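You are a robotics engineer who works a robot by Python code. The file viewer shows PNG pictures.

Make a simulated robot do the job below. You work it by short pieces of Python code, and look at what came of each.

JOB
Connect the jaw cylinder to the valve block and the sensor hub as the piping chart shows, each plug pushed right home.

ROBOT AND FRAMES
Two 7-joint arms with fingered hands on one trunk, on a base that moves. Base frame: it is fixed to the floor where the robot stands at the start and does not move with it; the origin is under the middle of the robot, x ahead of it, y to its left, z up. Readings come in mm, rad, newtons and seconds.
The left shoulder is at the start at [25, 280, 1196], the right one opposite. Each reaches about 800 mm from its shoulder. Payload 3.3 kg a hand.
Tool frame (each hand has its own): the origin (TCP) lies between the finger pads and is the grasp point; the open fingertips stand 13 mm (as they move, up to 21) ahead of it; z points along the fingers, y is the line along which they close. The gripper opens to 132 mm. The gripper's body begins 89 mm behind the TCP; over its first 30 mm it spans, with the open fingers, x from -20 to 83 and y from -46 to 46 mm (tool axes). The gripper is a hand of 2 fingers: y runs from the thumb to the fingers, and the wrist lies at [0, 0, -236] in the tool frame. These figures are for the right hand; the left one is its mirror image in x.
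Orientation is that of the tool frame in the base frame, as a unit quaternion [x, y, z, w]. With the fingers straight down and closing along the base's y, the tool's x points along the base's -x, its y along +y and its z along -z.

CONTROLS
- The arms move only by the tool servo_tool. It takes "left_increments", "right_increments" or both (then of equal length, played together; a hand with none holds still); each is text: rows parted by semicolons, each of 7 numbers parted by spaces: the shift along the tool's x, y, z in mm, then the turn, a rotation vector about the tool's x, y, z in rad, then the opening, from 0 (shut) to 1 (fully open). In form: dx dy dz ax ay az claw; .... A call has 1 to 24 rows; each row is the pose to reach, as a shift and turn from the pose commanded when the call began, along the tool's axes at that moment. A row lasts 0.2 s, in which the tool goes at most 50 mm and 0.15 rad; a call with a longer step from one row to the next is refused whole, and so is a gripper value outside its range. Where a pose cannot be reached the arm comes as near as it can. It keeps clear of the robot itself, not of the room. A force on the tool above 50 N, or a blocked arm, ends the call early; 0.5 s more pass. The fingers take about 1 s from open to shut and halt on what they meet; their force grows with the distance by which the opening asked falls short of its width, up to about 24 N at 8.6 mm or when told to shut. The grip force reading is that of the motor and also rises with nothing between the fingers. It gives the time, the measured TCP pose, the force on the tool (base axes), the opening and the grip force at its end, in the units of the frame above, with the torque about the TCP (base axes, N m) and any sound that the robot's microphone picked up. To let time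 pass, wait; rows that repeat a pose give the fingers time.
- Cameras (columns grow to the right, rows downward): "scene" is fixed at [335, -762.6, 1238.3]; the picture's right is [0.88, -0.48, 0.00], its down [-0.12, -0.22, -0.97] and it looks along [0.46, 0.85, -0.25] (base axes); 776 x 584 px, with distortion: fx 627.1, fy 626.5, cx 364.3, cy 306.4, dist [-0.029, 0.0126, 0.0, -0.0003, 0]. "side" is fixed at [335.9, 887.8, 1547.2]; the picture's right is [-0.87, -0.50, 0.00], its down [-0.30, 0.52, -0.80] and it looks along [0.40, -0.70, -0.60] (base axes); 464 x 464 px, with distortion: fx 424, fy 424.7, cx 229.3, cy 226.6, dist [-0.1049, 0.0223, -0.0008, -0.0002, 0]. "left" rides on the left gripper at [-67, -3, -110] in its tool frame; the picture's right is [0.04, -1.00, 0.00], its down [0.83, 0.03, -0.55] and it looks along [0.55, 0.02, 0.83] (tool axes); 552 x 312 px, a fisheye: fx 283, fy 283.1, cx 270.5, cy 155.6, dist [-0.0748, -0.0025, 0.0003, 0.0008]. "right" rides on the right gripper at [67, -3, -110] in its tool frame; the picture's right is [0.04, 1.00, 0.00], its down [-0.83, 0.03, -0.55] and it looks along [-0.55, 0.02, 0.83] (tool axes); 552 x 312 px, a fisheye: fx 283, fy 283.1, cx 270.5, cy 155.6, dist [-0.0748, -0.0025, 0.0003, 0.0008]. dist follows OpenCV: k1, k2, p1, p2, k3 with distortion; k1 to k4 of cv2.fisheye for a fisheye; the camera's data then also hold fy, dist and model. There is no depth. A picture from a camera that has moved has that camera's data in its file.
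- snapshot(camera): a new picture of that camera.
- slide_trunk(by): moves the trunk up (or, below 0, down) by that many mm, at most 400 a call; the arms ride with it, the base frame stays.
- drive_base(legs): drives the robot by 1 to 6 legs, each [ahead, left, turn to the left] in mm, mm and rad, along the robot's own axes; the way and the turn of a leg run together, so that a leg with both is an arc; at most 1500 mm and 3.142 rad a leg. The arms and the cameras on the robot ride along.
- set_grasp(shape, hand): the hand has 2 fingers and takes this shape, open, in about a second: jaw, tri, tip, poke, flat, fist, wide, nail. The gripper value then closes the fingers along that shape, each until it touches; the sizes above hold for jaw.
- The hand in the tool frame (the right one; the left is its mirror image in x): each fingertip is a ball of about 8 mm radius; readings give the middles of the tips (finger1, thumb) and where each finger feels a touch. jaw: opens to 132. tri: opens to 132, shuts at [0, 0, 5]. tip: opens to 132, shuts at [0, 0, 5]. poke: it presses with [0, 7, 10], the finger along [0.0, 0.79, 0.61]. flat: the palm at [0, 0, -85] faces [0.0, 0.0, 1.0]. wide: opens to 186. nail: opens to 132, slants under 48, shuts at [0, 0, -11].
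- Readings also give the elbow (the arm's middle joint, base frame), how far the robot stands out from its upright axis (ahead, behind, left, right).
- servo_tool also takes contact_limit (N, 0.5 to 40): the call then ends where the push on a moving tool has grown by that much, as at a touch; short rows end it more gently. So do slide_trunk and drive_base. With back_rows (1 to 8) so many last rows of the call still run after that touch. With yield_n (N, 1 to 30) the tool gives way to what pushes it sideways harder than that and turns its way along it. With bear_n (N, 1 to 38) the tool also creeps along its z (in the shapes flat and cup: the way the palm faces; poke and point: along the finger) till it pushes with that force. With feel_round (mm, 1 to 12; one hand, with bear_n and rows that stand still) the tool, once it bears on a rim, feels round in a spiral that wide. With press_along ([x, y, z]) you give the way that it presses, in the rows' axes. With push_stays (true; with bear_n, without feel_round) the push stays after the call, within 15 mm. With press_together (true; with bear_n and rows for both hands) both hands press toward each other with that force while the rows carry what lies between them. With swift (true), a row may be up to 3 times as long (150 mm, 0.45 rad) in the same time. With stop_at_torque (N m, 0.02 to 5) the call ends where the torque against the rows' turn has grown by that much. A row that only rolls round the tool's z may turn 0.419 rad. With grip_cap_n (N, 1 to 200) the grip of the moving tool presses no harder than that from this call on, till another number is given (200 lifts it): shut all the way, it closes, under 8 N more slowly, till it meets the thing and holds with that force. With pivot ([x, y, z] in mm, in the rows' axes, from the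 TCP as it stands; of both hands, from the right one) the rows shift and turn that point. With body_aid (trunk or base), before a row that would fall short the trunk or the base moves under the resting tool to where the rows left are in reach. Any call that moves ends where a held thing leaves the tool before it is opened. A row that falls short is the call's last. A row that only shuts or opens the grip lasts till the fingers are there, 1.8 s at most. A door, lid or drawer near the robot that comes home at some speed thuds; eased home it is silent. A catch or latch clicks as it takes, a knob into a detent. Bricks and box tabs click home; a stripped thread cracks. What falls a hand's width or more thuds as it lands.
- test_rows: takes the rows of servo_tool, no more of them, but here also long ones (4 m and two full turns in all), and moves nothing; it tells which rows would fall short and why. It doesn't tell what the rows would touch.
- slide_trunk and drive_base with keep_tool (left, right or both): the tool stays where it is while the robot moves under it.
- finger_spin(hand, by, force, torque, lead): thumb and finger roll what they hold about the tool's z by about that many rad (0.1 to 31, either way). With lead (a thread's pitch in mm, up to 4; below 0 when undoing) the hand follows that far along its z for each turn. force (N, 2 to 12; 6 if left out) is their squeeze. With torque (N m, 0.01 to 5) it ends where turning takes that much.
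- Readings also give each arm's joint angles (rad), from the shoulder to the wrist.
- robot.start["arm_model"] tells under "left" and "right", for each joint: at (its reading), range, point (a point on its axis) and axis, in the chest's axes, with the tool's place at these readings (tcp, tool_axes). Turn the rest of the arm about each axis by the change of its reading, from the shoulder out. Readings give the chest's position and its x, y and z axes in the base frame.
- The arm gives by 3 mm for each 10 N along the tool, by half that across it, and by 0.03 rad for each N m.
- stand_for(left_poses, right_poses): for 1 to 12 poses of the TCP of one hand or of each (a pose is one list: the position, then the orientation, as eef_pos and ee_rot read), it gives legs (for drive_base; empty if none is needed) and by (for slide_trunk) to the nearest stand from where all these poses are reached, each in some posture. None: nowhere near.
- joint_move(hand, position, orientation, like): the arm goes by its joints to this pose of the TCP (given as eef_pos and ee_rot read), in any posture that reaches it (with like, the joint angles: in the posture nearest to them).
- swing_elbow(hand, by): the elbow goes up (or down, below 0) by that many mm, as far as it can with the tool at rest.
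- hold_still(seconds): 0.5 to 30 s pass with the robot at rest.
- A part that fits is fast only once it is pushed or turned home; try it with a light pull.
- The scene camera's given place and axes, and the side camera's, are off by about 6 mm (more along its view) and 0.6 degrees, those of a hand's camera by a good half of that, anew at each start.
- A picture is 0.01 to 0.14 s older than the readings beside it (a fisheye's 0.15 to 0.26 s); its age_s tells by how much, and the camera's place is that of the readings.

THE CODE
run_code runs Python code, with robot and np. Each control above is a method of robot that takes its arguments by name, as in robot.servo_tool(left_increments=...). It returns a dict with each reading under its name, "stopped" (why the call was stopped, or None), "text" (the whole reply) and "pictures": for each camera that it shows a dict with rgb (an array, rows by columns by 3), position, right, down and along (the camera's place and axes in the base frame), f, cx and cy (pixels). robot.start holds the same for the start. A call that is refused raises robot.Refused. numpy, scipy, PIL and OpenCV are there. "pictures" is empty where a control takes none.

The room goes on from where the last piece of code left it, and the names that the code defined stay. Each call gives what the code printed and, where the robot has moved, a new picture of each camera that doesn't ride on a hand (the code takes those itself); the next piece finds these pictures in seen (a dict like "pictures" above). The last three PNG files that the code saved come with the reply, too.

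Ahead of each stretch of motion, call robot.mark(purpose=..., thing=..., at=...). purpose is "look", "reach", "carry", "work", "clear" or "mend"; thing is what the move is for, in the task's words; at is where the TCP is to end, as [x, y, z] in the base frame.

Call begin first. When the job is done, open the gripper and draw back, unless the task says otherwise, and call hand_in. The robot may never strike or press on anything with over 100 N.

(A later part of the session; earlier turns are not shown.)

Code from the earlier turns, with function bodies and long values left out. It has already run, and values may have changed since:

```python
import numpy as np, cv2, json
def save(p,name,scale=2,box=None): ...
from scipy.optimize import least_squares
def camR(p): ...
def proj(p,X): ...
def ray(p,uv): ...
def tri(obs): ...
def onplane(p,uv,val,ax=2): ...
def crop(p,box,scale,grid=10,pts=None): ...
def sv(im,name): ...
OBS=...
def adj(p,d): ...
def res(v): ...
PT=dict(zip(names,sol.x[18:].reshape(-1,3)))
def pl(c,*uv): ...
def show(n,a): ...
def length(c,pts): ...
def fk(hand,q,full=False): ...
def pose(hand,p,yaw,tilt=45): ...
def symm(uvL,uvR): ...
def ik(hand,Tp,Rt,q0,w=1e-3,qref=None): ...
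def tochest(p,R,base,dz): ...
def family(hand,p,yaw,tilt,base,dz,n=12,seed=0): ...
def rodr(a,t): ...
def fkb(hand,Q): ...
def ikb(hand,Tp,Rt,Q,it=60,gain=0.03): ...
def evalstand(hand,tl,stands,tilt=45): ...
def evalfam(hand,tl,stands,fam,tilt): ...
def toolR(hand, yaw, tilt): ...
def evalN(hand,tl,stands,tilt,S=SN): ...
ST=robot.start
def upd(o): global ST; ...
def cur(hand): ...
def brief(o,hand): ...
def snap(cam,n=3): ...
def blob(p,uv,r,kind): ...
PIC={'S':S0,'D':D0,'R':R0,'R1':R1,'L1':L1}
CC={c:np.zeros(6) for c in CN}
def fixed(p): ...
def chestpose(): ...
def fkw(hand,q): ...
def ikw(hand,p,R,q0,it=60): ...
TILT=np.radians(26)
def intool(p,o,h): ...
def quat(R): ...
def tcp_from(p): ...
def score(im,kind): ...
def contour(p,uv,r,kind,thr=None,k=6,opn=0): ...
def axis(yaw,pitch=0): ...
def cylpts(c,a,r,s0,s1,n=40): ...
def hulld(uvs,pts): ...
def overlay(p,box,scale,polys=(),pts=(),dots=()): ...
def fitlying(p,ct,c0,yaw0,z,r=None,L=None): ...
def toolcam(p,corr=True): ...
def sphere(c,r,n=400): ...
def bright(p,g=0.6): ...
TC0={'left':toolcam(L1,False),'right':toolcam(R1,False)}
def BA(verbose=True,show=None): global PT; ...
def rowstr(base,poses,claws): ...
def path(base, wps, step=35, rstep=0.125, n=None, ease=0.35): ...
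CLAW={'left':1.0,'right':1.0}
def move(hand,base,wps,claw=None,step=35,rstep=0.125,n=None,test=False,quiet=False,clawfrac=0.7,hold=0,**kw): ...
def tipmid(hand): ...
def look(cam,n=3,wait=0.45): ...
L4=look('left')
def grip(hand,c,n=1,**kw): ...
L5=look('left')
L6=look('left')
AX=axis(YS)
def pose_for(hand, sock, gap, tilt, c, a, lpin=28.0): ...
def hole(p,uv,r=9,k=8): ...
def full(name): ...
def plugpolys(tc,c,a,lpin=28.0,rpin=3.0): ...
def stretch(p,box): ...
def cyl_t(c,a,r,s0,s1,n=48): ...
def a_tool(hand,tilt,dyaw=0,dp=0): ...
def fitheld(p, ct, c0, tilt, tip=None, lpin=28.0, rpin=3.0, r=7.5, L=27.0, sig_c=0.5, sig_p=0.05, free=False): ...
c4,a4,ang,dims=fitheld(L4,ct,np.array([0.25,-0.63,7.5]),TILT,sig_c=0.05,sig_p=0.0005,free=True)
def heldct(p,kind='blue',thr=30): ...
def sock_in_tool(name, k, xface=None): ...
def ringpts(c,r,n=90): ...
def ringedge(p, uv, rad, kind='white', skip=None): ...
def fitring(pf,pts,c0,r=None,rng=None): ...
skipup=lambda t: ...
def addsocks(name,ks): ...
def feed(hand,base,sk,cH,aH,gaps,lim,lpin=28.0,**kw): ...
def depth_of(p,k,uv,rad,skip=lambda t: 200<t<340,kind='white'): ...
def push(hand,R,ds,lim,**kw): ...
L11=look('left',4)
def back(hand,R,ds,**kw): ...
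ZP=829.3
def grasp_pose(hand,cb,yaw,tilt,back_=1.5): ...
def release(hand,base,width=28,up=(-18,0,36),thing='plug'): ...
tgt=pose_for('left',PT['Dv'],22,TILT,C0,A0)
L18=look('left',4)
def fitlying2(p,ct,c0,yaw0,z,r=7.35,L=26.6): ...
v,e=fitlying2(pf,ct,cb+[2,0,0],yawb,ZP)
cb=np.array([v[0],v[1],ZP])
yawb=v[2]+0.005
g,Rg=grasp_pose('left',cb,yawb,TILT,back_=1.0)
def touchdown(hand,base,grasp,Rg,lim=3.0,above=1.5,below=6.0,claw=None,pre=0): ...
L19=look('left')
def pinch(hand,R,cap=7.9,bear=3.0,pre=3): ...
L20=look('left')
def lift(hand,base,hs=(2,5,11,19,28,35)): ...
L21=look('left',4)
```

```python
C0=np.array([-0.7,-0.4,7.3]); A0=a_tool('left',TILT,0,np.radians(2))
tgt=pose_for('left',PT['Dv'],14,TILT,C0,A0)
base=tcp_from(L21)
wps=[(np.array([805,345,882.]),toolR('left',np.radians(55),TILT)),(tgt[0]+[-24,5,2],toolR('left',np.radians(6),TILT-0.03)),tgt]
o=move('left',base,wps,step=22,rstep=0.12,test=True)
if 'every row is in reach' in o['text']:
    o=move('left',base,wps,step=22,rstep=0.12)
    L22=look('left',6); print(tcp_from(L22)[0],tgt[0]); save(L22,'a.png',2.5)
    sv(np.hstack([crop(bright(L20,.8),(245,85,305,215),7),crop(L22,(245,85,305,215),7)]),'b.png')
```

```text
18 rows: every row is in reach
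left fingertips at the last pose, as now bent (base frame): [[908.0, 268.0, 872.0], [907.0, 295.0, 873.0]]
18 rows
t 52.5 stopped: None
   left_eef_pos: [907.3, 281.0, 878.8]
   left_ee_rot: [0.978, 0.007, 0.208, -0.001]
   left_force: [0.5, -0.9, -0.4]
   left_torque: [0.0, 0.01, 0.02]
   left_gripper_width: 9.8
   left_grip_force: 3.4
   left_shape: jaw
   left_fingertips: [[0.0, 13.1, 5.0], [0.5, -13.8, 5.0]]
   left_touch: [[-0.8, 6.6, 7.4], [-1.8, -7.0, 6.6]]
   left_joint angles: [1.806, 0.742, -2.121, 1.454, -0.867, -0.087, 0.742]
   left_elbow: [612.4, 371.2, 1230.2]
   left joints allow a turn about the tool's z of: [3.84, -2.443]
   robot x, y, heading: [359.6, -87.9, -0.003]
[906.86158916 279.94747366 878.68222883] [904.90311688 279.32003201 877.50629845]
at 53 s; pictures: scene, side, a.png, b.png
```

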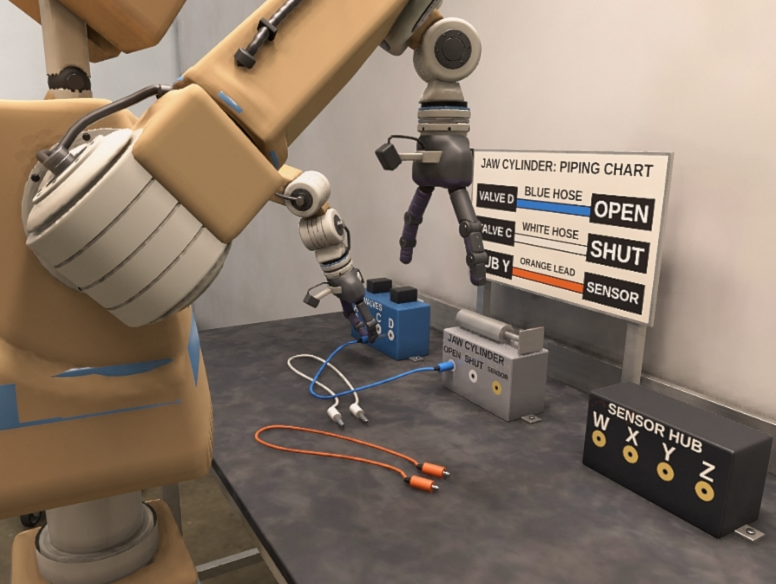

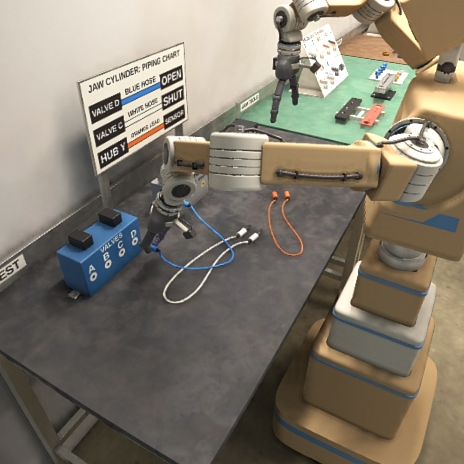

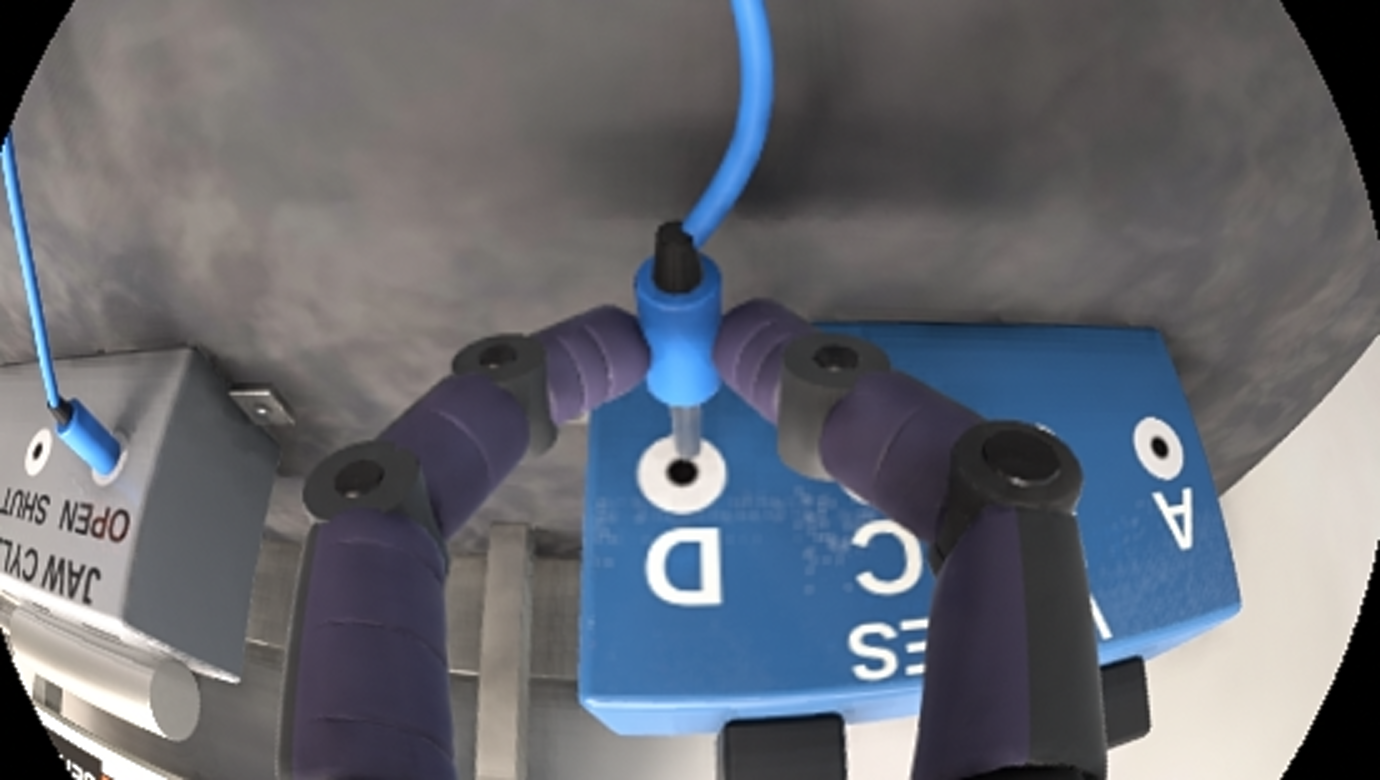

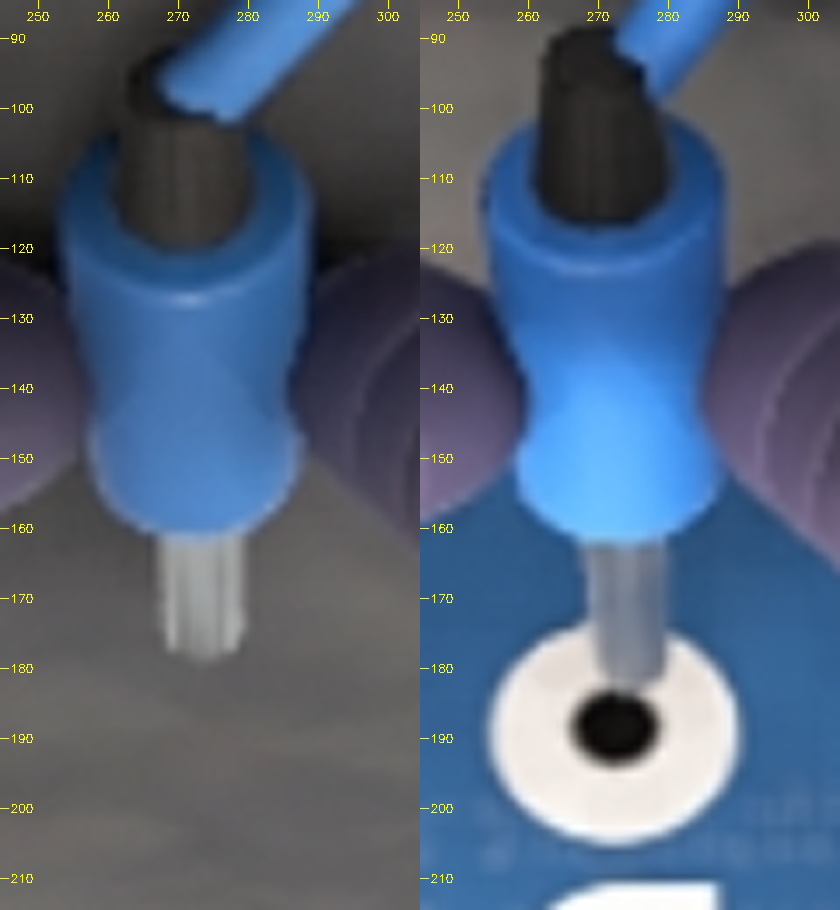

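```python
LM=[(-23,3.0,'min'),(-14,4.2,'max'),(13.4,7.4,'max'),(42,3.0,'max')]
def lmk(tc,c,a,lpin=28.0,rpin=3.0):
    out=[]; us=[]
    for s,r,w in LM[:3]+[(14+lpin,rpin,'max')]:
        e=proj(tc,cyl_t(c,a,r,s,s+.001,n=120)); out.append(e[:,1].min() if w=='min' else e[:,1].max()); us.append((e[:,0].min()+e[:,0].max())/2)
    return np.array(out),np.array(us)
def fitlm(hand,tilt,vs,us,bias,c0,fixpitch=False,lpin=28.0,rpin=3.0,wv=(.5,.4,.4,.4)):
    tc=adj(TC0[hand],CC[hand]); up=toolR(hand,0,tilt).T@np.array([0,0,1.]); ok=~np.isnan(vs); oku=~np.isnan(us)
    def f(v):
        a=a_tool(hand,tilt,v[3],v[4]); m,u=lmk(tc,v[:3],a,lpin,rpin)
        return np.r_[((m+bias-vs)/np.array(wv))[ok],(u-us)[oku]/0.3,(v[:3]-c0)@up/0.4,v[4]/(1e-4 if fixpitch else 0.2)]
    s=least_squares(f,np.r_[c0,0,0],x_scale=[1,1,1,.03,.03]); v=s.x; a=a_tool(hand,tilt,v[3],v[4]); m,u=lmk(tc,v[:3],a,lpin,rpin)
    return v[:3],a,np.degrees(v[3:]).round(2),(vs-m-bias).round(2)
nan=np.nan
cT,aT,ang,BIAS=fitlm('left',TILT,np.array([91.0,120.3,162.0,178.8]),np.array([nan,270.6,272.3,273.4]),np.zeros(4),np.array([0,-.4,7.4]),fixpitch=True); print('table',cT.round(2),ang,BIAS)
print('first plug on table',fitlm('left',TILT,np.array([95,123,163.3,179.8]),np.array([nan,271.8,273.5,274.4]),BIAS,c4))
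print('first plug held',fitlm('left',TILT,np.array([93.3,121.8,163.4,181.3]),np.array([nan,272.3,273.3,274.3]),BIAS,c4))
cH,aH,ang,e=fitlm('left',TILT,np.array([88.3,117.0,162.2,183.0]),np.array([nan,270.5,273.0,274.6]),BIAS,cT); print('held',cH.round(2),ang,e)
PIC['L22']=L22; pf=fixed(L22)
v,e=fitring(pf,ringedge(L22,(272.3,188.8),17.8,skip=skipup),PT['Dv'],r=11.0); print(v.round(2),e,proj(pf,v[:3]),hole(L22,(272.5,188.3)))
OBS['Dv']['L22']=tuple(proj(pf,v[:3])[0]); addsocks('L22',['A','SHUT']); BA(show=['Dv','C','SHUT'])
base=tcp_from(L22); sk=base[0]+base[1]@sock_in_tool('L22','Dv'); tipw=base[0]+base[1]@(cH+aH*42)
print('socket',sk.round(2),'tip',tipw.round(2),'diff',(sk-tipw).round(2),'axis',(base[1]@aH).round(4))
sv(overlay(L22,(245,80,305,210),7,plugpolys(toolcam(L22),cH,aH)),'a.png')
```

```text
table [-2.75  0.08  5.48] [-0.11  0.  ] [-0.67 -0.01  0.84 -0.14]
first plug on table (array([-0.68459303, -0.38803305,  7.04049119]), array([ 8.97239644e-01, -3.70348898e-04,  4.41543751e-01]), array([ 0.02, -0.2 ]), array([ 0.47, -0.22, -0.28,  0.14]))
first plug held (array([-0.98509477, -0.48621705,  6.85483483]), array([0.90859245, 0.00558154, 0.41764652]), array([-0.32,  1.31]), array([ 0.28, -0.06, -0.34,  0.16]))
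held [-2.99 -0.07  5.62] [0.57 4.11] [ 0.51 -0.2  -0.37  0.16]
[965.41 279.46 872.27  11.  ] 0.09566783148870428 [[272.28179416 188.68505235]] ((272.48, 188.34), array([10.81, 12.18]))
A [467.  174.2] [463.2  178.59]
SHUT [ 15.7 179.1] [ 14.74 180.38]
cost 69.0 n 155
scene [ 0.92 -8.13 -4.86] [-0.1 -0.2  2.7] sd [1.8 1.9 2. ] [1.5 1.5 2.2]
side [-4.85  8.51  9.09] [-1.2 -3.5 -3.5] sd [2.2 2.9 2. ] [2.3 1.9 2.4]
left [-1.29  0.03  6.05] [ 1.7 -3.2  7.3] sd [0.3 0.4 0.6] [2.6 1.5 1.2]
right [-2.8   1.3  -6.54] [ 4.5 -2.8  3.6] sd [0.6 0.6 0.8] [2.9 1.9 1.7]
{'S': 0.46, 'D': 0.32, 'R': 0.59, 'R1': 0.83, 'L1': 0.22, 'L2': 0.19, 'L3': 0.25, 'L7': 0.21, 'L8': 0.2, 'L22': 0.39, 'tip0': 1.53, 'tip1': 1.05, 'tip2': 0.72}
{'L3': ([-1.0, 0.2, 0.5], [-0.1, 0.8, -2.7]), 'L7': ([-0.5, 1.2, 0.2], [0.9, -0.3, 0.1]), 'L8': ([0.7, 0.0, 0.5], [-0.0, 0.1, 0.0]), 'L22': ([0.5, -1.9, -0.8], [-1.1, -4.1, 3.3])}
  C [963.4 330.5 870.7] [0.7 0.5 0.7]
  Dv [963.9 280.8 870.7] [0.7 0.5 0.7]
  SHUT [965.8  15.2 870.7] [0.8 0.5 0.7]
socket [965.67 279.44 872.14] tip [948.38 280.99 873.93] diff [17.29 -1.55 -1.79] axis [0.999  0.0235 0.0379]
at 53 s; pictures: a.png
```

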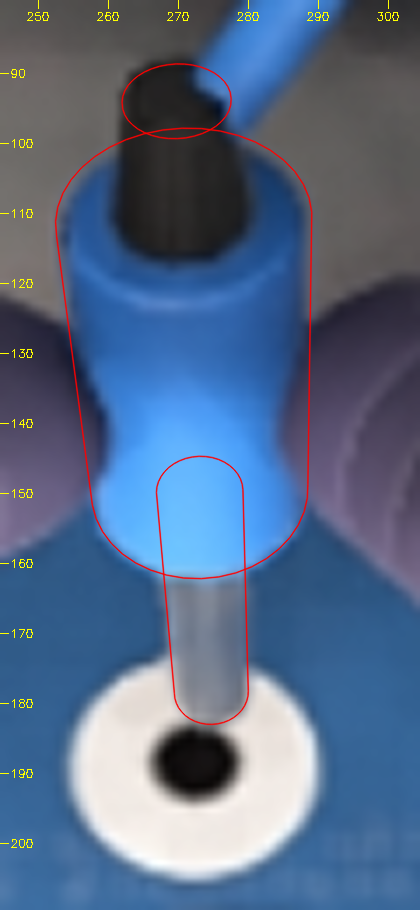

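```python
DEFSIG=np.array([1,1,1,.002,.002,.002])
BIAS=np.array([95,123,163.3,179.8])-lmk(toolcam(L5),c4,a4)[0]; print(BIAS)
cT,aT,ang,e=fitlm('left',TILT,np.array([91.0,120.3,162.0,178.8]),np.array([nan,270.6,272.3,273.4]),BIAS,c4,fixpitch=True); print('table',cT.round(2),ang,e)
cH,aH,ang,e=fitlm('left',TILT,np.array([88.3,117.0,162.2,182.7]),np.array([nan,270.5,273.0,274.6]),BIAS,cT); print('held',cH.round(2),ang,e)
v,e=fitring(fixed(L22),ringedge(L22,(272.3,188.8),17.8,skip=skipup),PT['Dv'],r=11.0); sk=v[:3]
tipw=base[0]+base[1]@(cH+aH*42); print('diff',(sk-tipw).round(2))
tgt=pose_for('left',sk,3.0,TILT,cH,aH); print(tgt[0]-base[0])
o=move('left',base,[tgt],step=6)
L23=look('left',6); print(tcp_from(L23)[0],tgt[0])
def zoom(p,cH,aH,lpin=28.,rpin=3.):
    sv(np.hstack([overlay(p,(245,80,305,210),7,plugpolys(toolcam(p),cH,aH,lpin,rpin)),crop(p,(245,80,305,210),7),cv2.copyMakeBorder(crop(p,(252,150,296,206),16,grid=5),0,14,0,0,cv2.BORDER_CONSTANT)]),'a.png')
zoom(L23,cH,aH)
```

```text
[-2.49774778 -2.25894071 -1.02105602 -1.38453121]
table [-1.63  0.17  5.88] [-0.06  0.  ] [-0.6   0.11  0.39  0.15]
held [-2.09  0.01  5.68] [0.62 4.05] [ 0.07 -0.05 -0.01  0.01]
diff [15.97 -1.51 -1.82]
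[13.15100133 -0.98388443 -0.26775905]
4 rows
t 53.6 stopped: None
   left_eef_pos: [919.3, 280.2, 876.9]
   left_ee_rot: [0.981, 0.002, 0.192, -0.001]
   left_force: [0.6, -0.6, 0.2]
   left_torque: [-0.01, 0.0, -0.01]
   left_gripper_width: 9.8
   left_grip_force: 3.8
   left_shape: jaw
   left_fingertips: [[0.0, 13.1, 5.0], [0.5, -13.8, 5.0]]
   left_touch: [[-0.8, 7.1, 6.6], [-1.8, -6.8, 7.5]]
   left_joint angles: [1.791, 0.675, -2.122, 1.328, -0.885, -0.003, 0.7]
   left_elbow: [625.3, 352.8, 1231.1]
   left joints allow a turn about the tool's z of: [3.84, -2.618]
   robot x, y, heading: [359.6, -87.9, -0.003]
[919.45936708 279.15254029 878.10060424] [920.01259049 278.96358923 878.41446979]
at 54 s; pictures: scene, side, a.png
```

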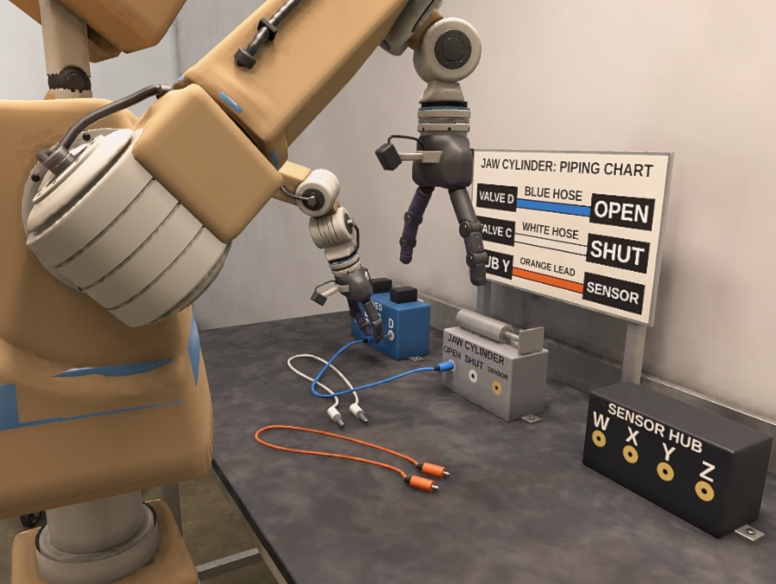

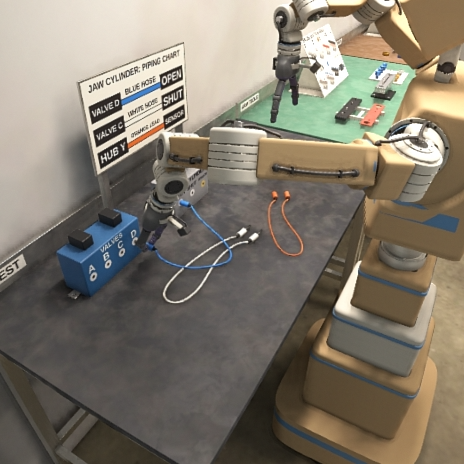

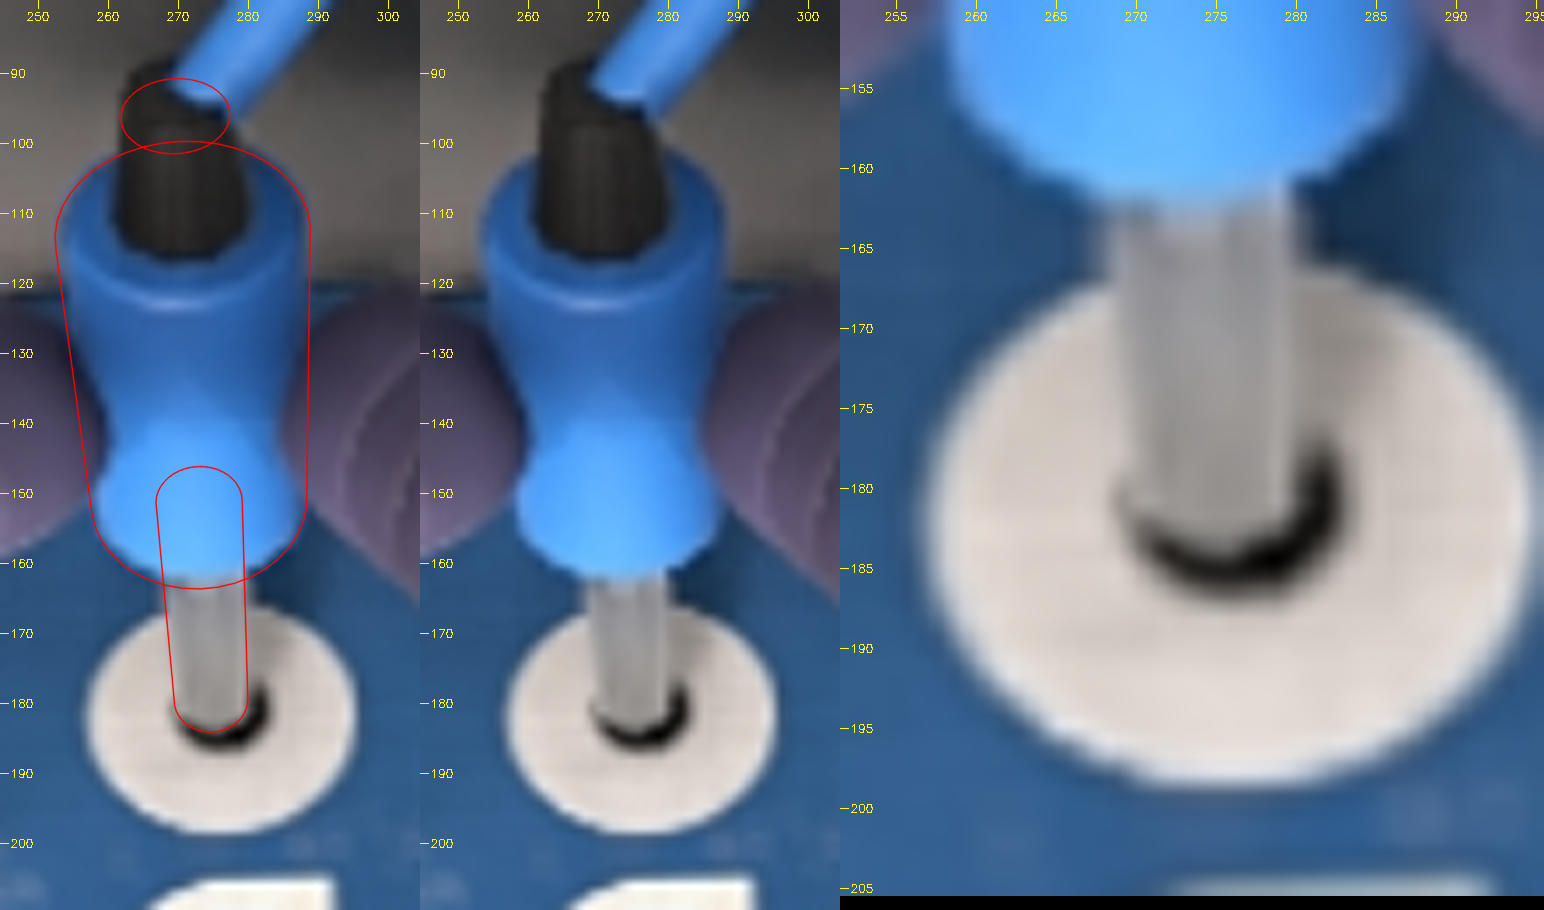

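```python
base=tcp_from(L23); pf=fixed(L23)
v,e=fitring(pf,ringedge(L23,(276,182.2),18.8,skip=lambda t:240<t<320),PT['Dv'],r=11.0); sk=v[:3]
tipw=base[0]+base[1]@(cH+aH*42); print('diff',(sk-tipw).round(2),e,'axis',(base[1]@aH).round(4))
assert np.abs((sk-tipw)[1:]).max()<2 and 1<(sk-tipw)[0]<6
robot.mark(purpose='work',thing='blue hose plug into valve D',at=[float(x) for x in (sk-AX*14-base[1]@cH)])
o=feed('left',base,sk,cH,aH,[1.8,0.8,-0.3,-1.5,-3,-5,-7,-8.5],3.5)
L24=look('left',4); print(tcp_from(L24)[0]); zoom(L24,cH,aH)
```

```text
diff [1.88 0.86 0.27] 0.07027353934275027 axis [0.9999 0.0149 0.0037]
t 55.7 stopped: None
   left_eef_pos: [928.5, 281.5, 876.6]
   left_ee_rot: [0.981, 0.002, 0.192, -0.001]
   left_force: [-1.7, -0.4, 1.7]
   left_torque: [0.01, 0.02, 0.01]
   left_gripper_width: 9.4
   left_grip_force: 6.4
   left_shape: jaw
   left_fingertips: [[0.0, 13.1, 5.0], [0.0, -12.8, 4.8]]
   left_touch: [[-0.5, 7.7, 7.8], [-1.1, -7.9, 6.7]]
   left_joint angles: [1.778, 0.648, -2.122, 1.26, -0.88, 0.028, 0.675]
   left_elbow: [628.6, 346.3, 1227.9]
   left joints allow a turn about the tool's z of: [3.84, -2.618]
   robot x, y, heading: [359.6, -87.9, -0.003]
asked end [929.8 280.2 878.4]
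[927.81416744 279.41787533 877.04064835]
at 56 s; pictures: scene, side, a.png
```

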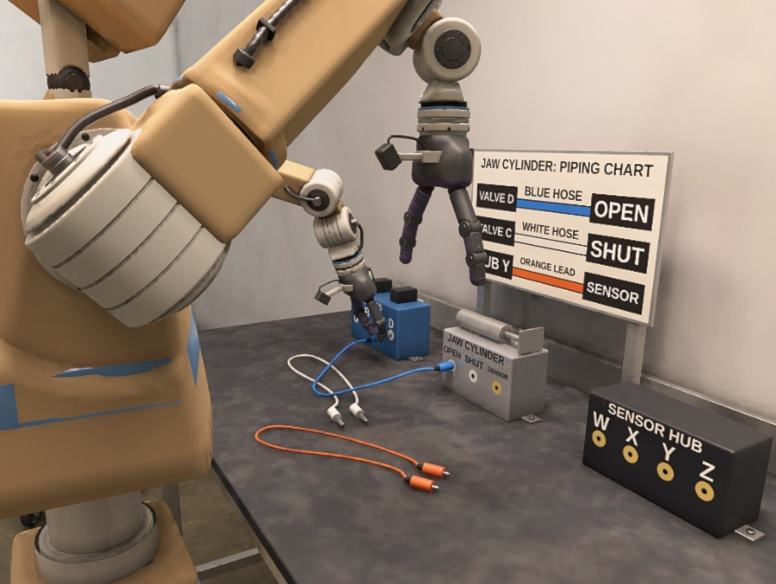

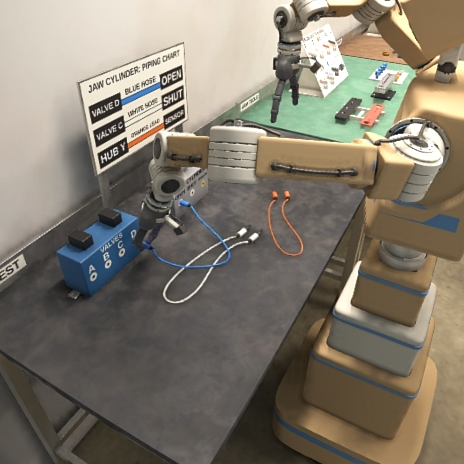

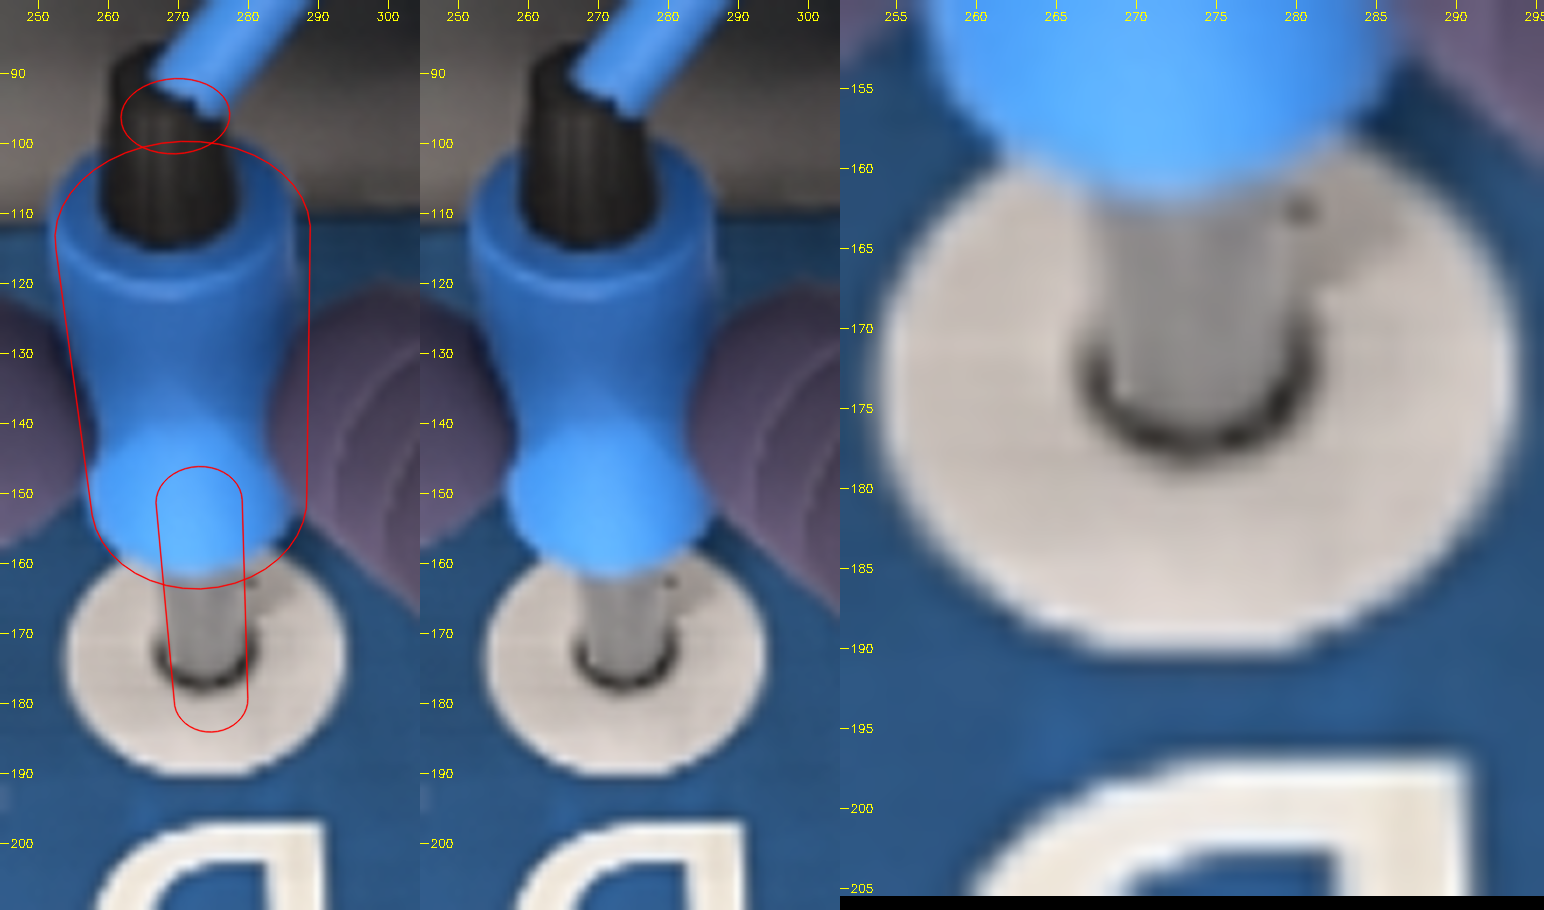

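```python
w_,t_,e=depth_of(L24,'Dv',(274,173.3),19.8,skip=lambda t:225<t<325); rem=(t_-cH)@aH-14; print('remaining',rem)
def home(hand,R,rem,over=8.0,lim=19):
    ds=[0.5]+list(np.arange(3,rem+2,3.0)); ds+=list(np.linspace(ds[-1],rem+over,int(np.ceil((rem+over-ds[-1])/1.4))+1)[1:])
    print(np.round(ds,1)); return push(hand,R,ds,lim,grip_cap_n=200)
o=home('left',tcp_from(L24)[1],rem,over=7.8)
L25=look('left',4); print(tcp_from(L25)[0])
sv(np.hstack([crop(L11,(235,75,315,205),7),crop(L25,(235,75,315,205),7)]),'a.png')
```

```text
remaining 20.52249441518422
[ 0.5  3.   6.   9.  12.  15.  18.  21.  22.2 23.4 24.7 25.9 27.1 28.3]
t 58.8 stopped: None
   left_eef_pos: [950.0, 283.1, 877.1]
   left_ee_rot: [0.982, 0.002, 0.187, -0.001]
   left_force: [-17.7, -0.2, 4.8]
   left_torque: [-0.01, 0.12, 0.03]
   left_gripper_width: 10.9
   left_grip_force: 24.3
   left_shape: jaw
   left_fingertips: [[0.1, 11.7, 4.6], [0.1, -11.0, 3.1]]
   left_touch: [[-0.6, 7.4, 4.5], [-1.6, -5.3, 4.8]]
   left_joint angles: [1.74, 0.545, -2.133, 1.04, -0.878, 0.14, 0.611]
   left_elbow: [642.1, 323.8, 1218.6]
   left joints allow a turn about the tool's z of: [3.84, -6.283]
   robot x, y, heading: [359.6, -87.9, -0.003]
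   heard: snap
[949.89035671 280.56899544 878.93895026]
at 59 s; pictures: scene, side, a.png
```

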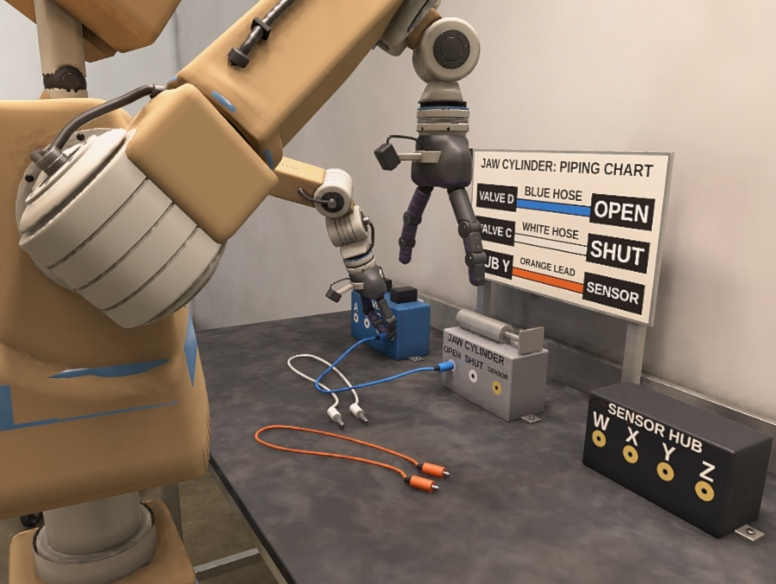

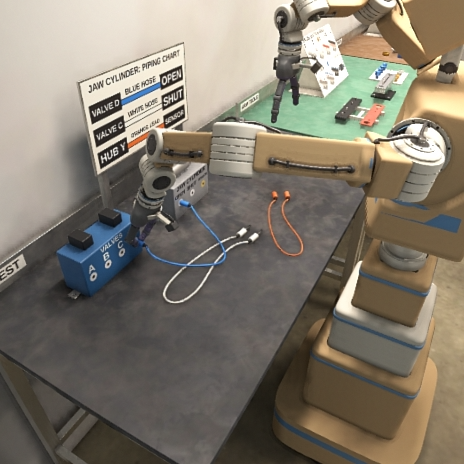

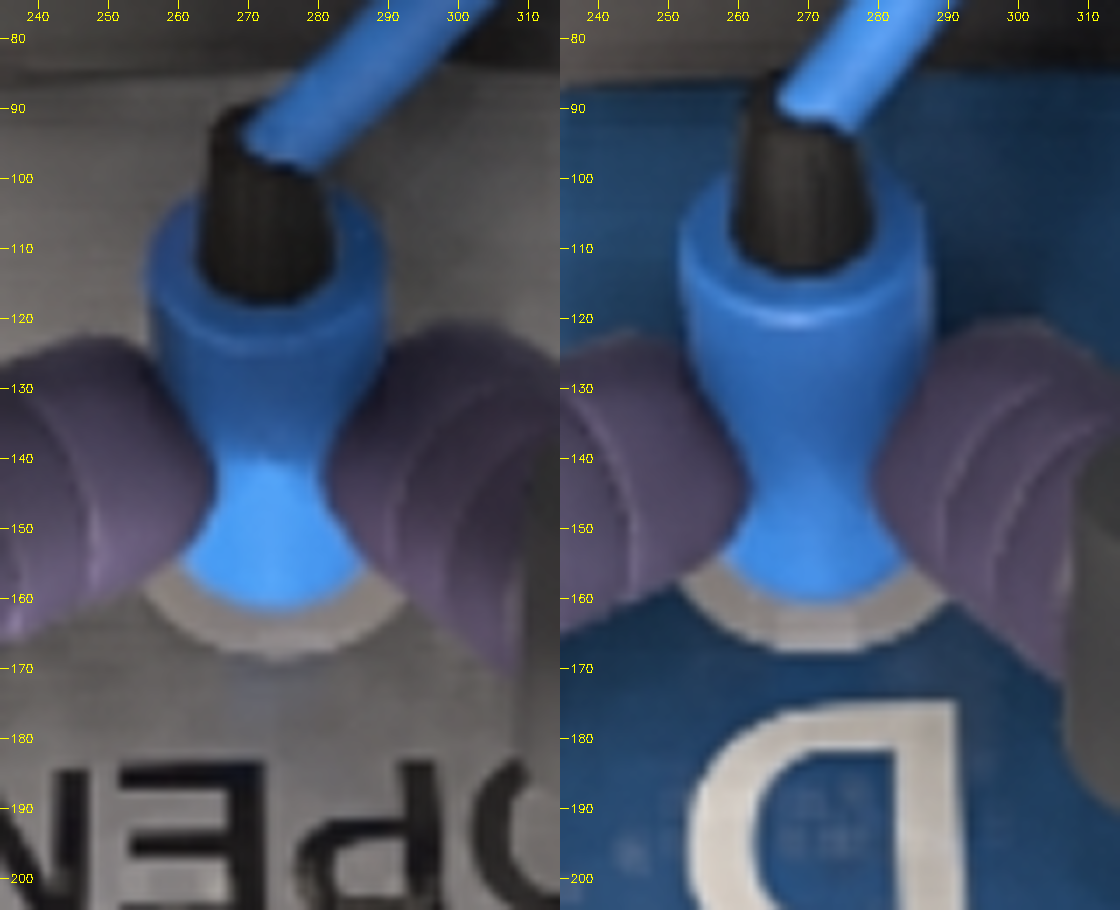

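```python
o=back('left',tcp_from(L25)[1],[-4,-8,-11,-12.5,-12.5,-12.5])
L26=look('left',3); print(tcp_from(L26)[0])
sv(np.hstack([crop(L25,(235,95,315,185),6),crop(L26,(235,95,315,185),6)]),'a.png')
F=ST['left_force'][0]
if F>3:
    T,R=tcp_from(L26); base=release('left',(T-AX*F*0.5,R),width=26,up=(-20,0,42),thing='blue hose plug in valve D')
    L27=look('left',3); save(L27,'b.png',2.5)
    Sx=snap('scene',4); Dx=snap('side',4); Rx=snap('right',3)
    sv(np.hstack([crop(Dx,(130,185,280,315),5),crop(Sx,(275,310,425,440),5)]),'c.png')
```

```text
t 60.1 stopped: None
   left_eef_pos: [948.8, 282.1, 877.4]
   left_ee_rot: [0.981, 0.003, 0.194, -0.004]
   left_force: [7.2, 0.9, 2.9]
   left_mean force: [6.31, 1.6, 3.36]
   left_torque: [0.04, -0.08, 0.01]
   left_gripper_width: 10.5
   left_grip_force: 24.0
   left_shape: jaw
   left_fingertips: [[0.1, 11.7, 4.6], [0.1, -11.0, 3.1]]
   left_touch: [[-0.8, 6.8, 6.0], [-1.6, -6.5, 4.9]]
   left_joint angles: [1.754, 0.586, -2.119, 1.126, -0.874, 0.08, 0.634]
   left_elbow: [639.8, 330.7, 1222.6]
   left joints allow a turn about the tool's z of: [3.84, -6.283]
   robot x, y, heading: [359.8, -87.9, -0.003]
[947.88309208 281.12239254 878.96579646]
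t 63.0 stopped: None
   left_eef_pos: [924.8, 281.0, 919.1]
   left_ee_rot: [0.982, 0.001, 0.19, -0.004]
   left_force: [-0.7, 0.7, -0.9]
   left_torque: [-0.01, 0.02, -0.01]
   left_gripper_width: 26.1
   left_grip_force: 0.0
   left_shape: jaw
   left_fingertips: [[0.1, 20.4, 4.9], [0.0, -22.3, 4.6]]
   left_joint angles: [1.868, 0.665, -2.08, 1.304, -0.993, 0.049, 0.682]
   left_elbow: [623.8, 347.3, 1247.7]
   left joints allow a turn about the tool's z of: [3.84, -2.618]
   robot x, y, heading: [359.6, -87.9, -0.003]
at 63 s; pictures: scene, side, a.png, b.png, c.png
```

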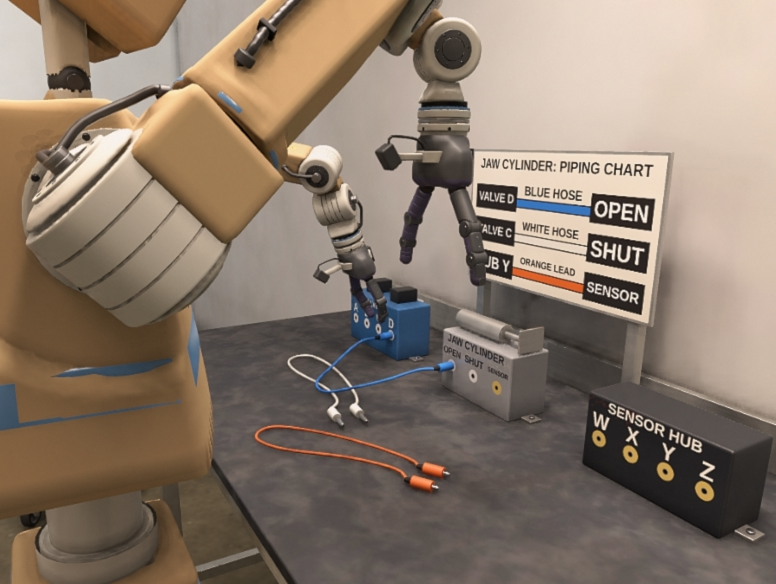

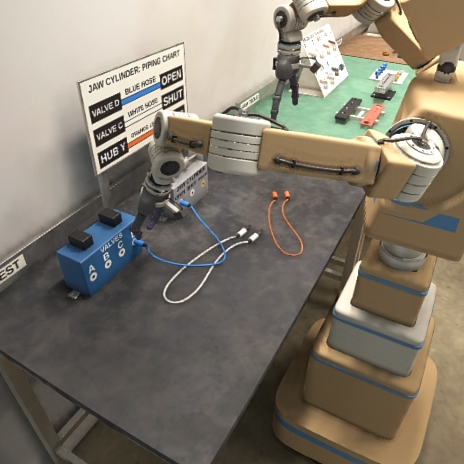

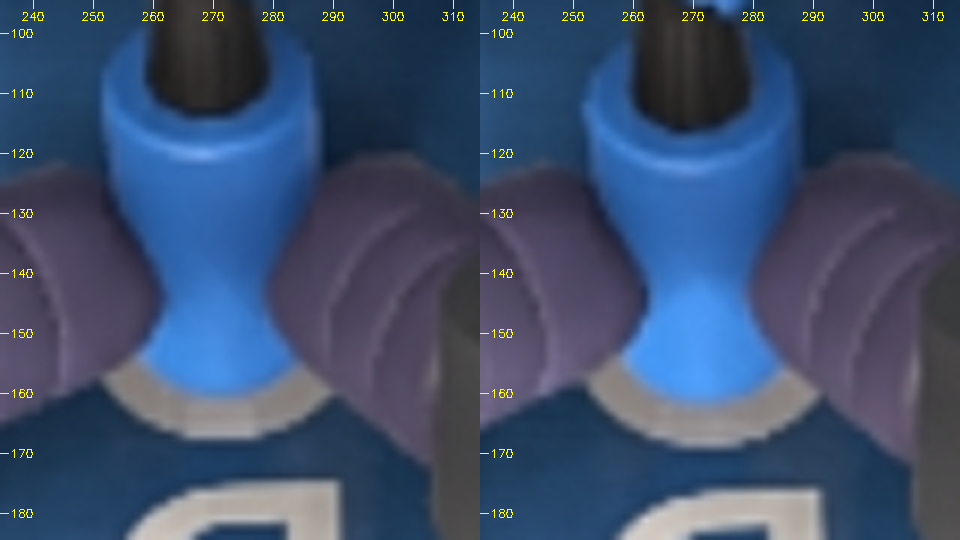

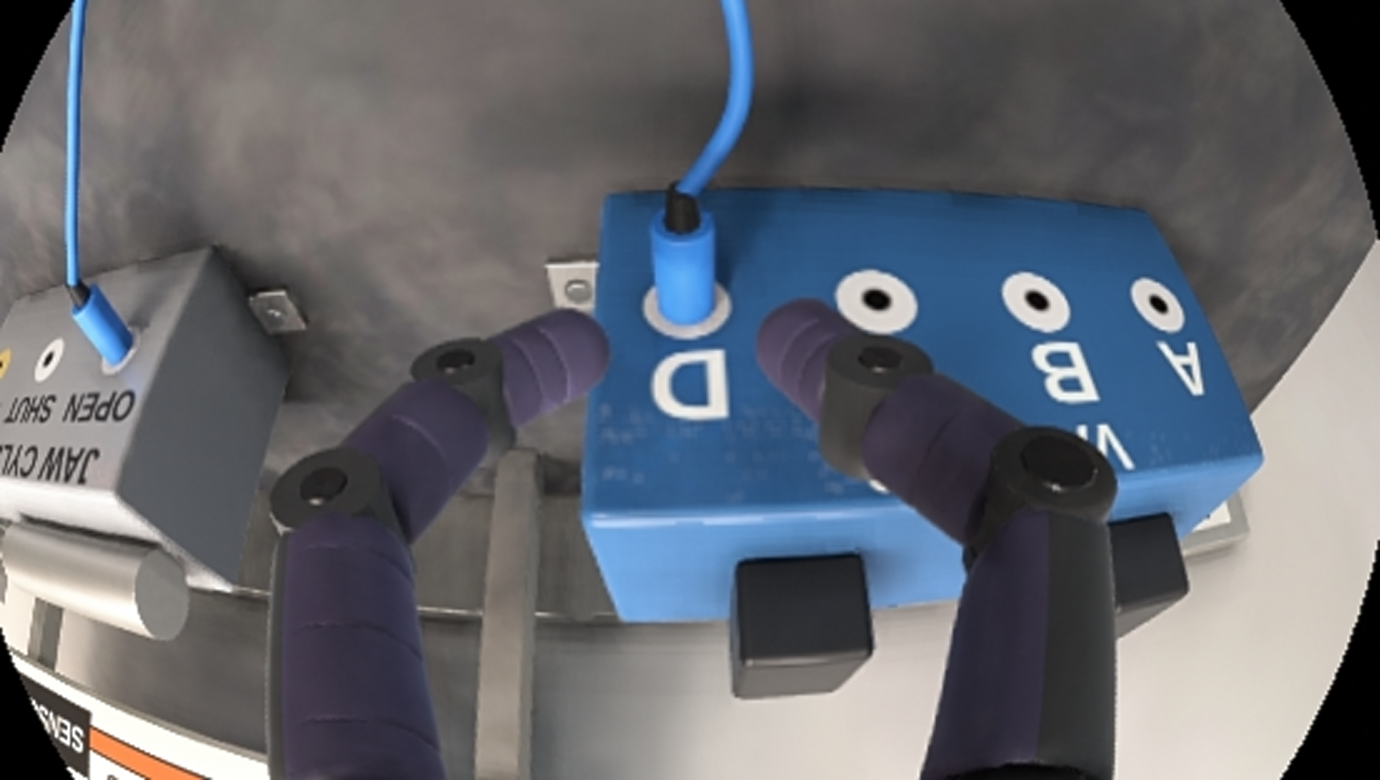

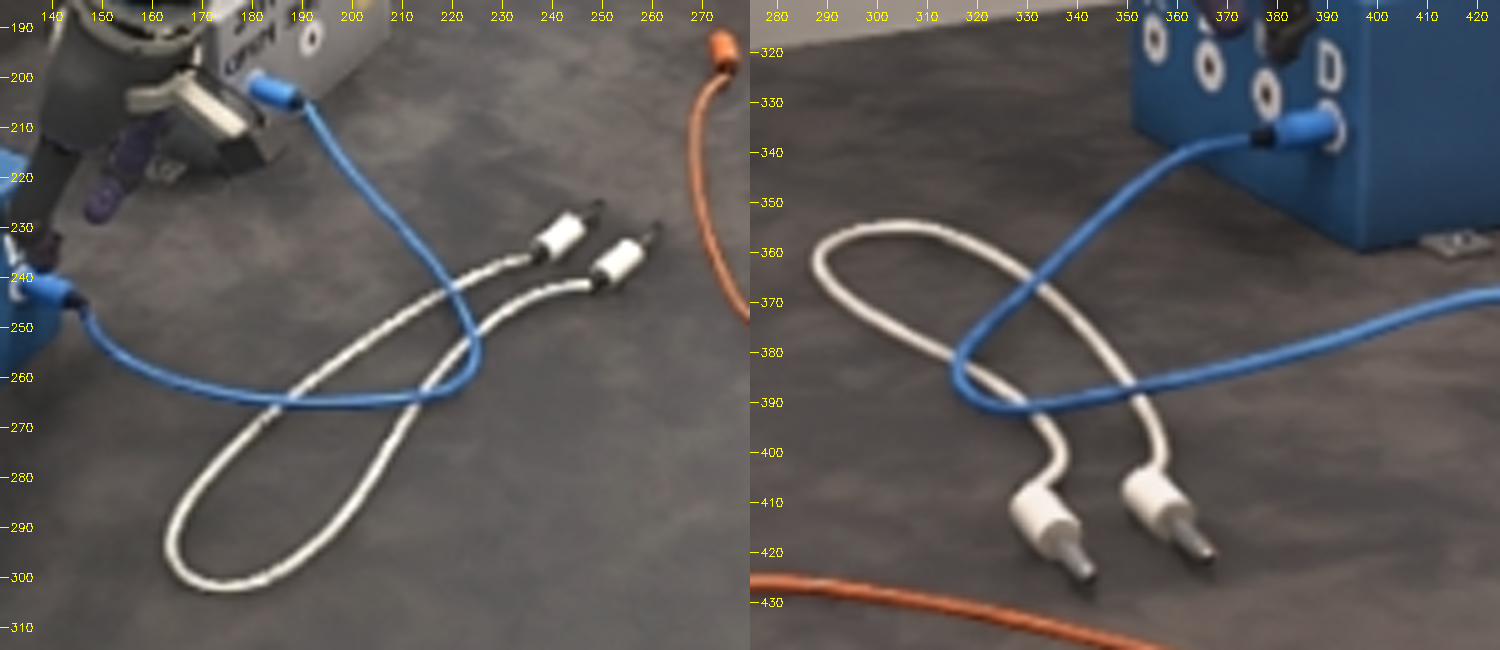

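```python
cb=np.array([PT['w2'][0],PT['w2'][1],ZP]); yawb=np.radians(-96.3); g,Rg=grasp_pose('left',cb,yawb,TILT,back_=2.0)
robot.mark(purpose='reach',thing='white hose plug',at=[float(x) for x in g])
base=(0.5*(tcp_from(L27)[0]+cur('left')[0]),tcp_from(L27)[1])
wps=[(np.array([845,185,920.]),toolR('left',np.radians(-48),TILT)),(g+[3,14,48],toolR('left',yawb+0.08,TILT)),(g+[0,0,24],Rg)]
o=move('left',base,wps,step=30,rstep=0.135,test=True)
if 'every row is in reach' in o['text']:
    o=move('left',base,wps,step=30,rstep=0.135,claw=22.5/132,clawfrac=0.5)
    L28=look('left',4); print(tcp_from(L28)[0],wps[-1][0]); save(L28,'a.png',2.5)
```

```text
14 rows: every row is in reach
left fingertips at the last pose, as now bent (base frame): [[750.0, 71.0, 855.0], [793.0, 66.0, 855.0]]
14 rows
t 66.5 stopped: None
   left_eef_pos: [771.3, 71.3, 860.5]
   left_ee_rot: [-0.648, 0.727, -0.15, -0.17]
   left_force: [0.6, 1.1, 0.4]
   left_torque: [-0.04, 0.01, 0.01]
   left_gripper_width: 21.2
   left_grip_force: 0.1
   left_shape: jaw
   left_fingertips: [[0.1, 18.6, 5.2], [-0.2, -19.7, 5.2]]
   left_joint angles: [1.784, 0.565, -2.171, 1.656, -0.667, 0.361, -0.515]
   left_elbow: [640.4, 327.6, 1231.2]
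   left joints allow a turn about the tool's z of: [2.618, -3.84]
   robot x, y, heading: [359.6, -87.9, -0.003]
[770.08042395  70.29573119 859.52896615] [771.26436196  69.26927256 859.72433202]
at 66 s; pictures: scene, side, a.png
```

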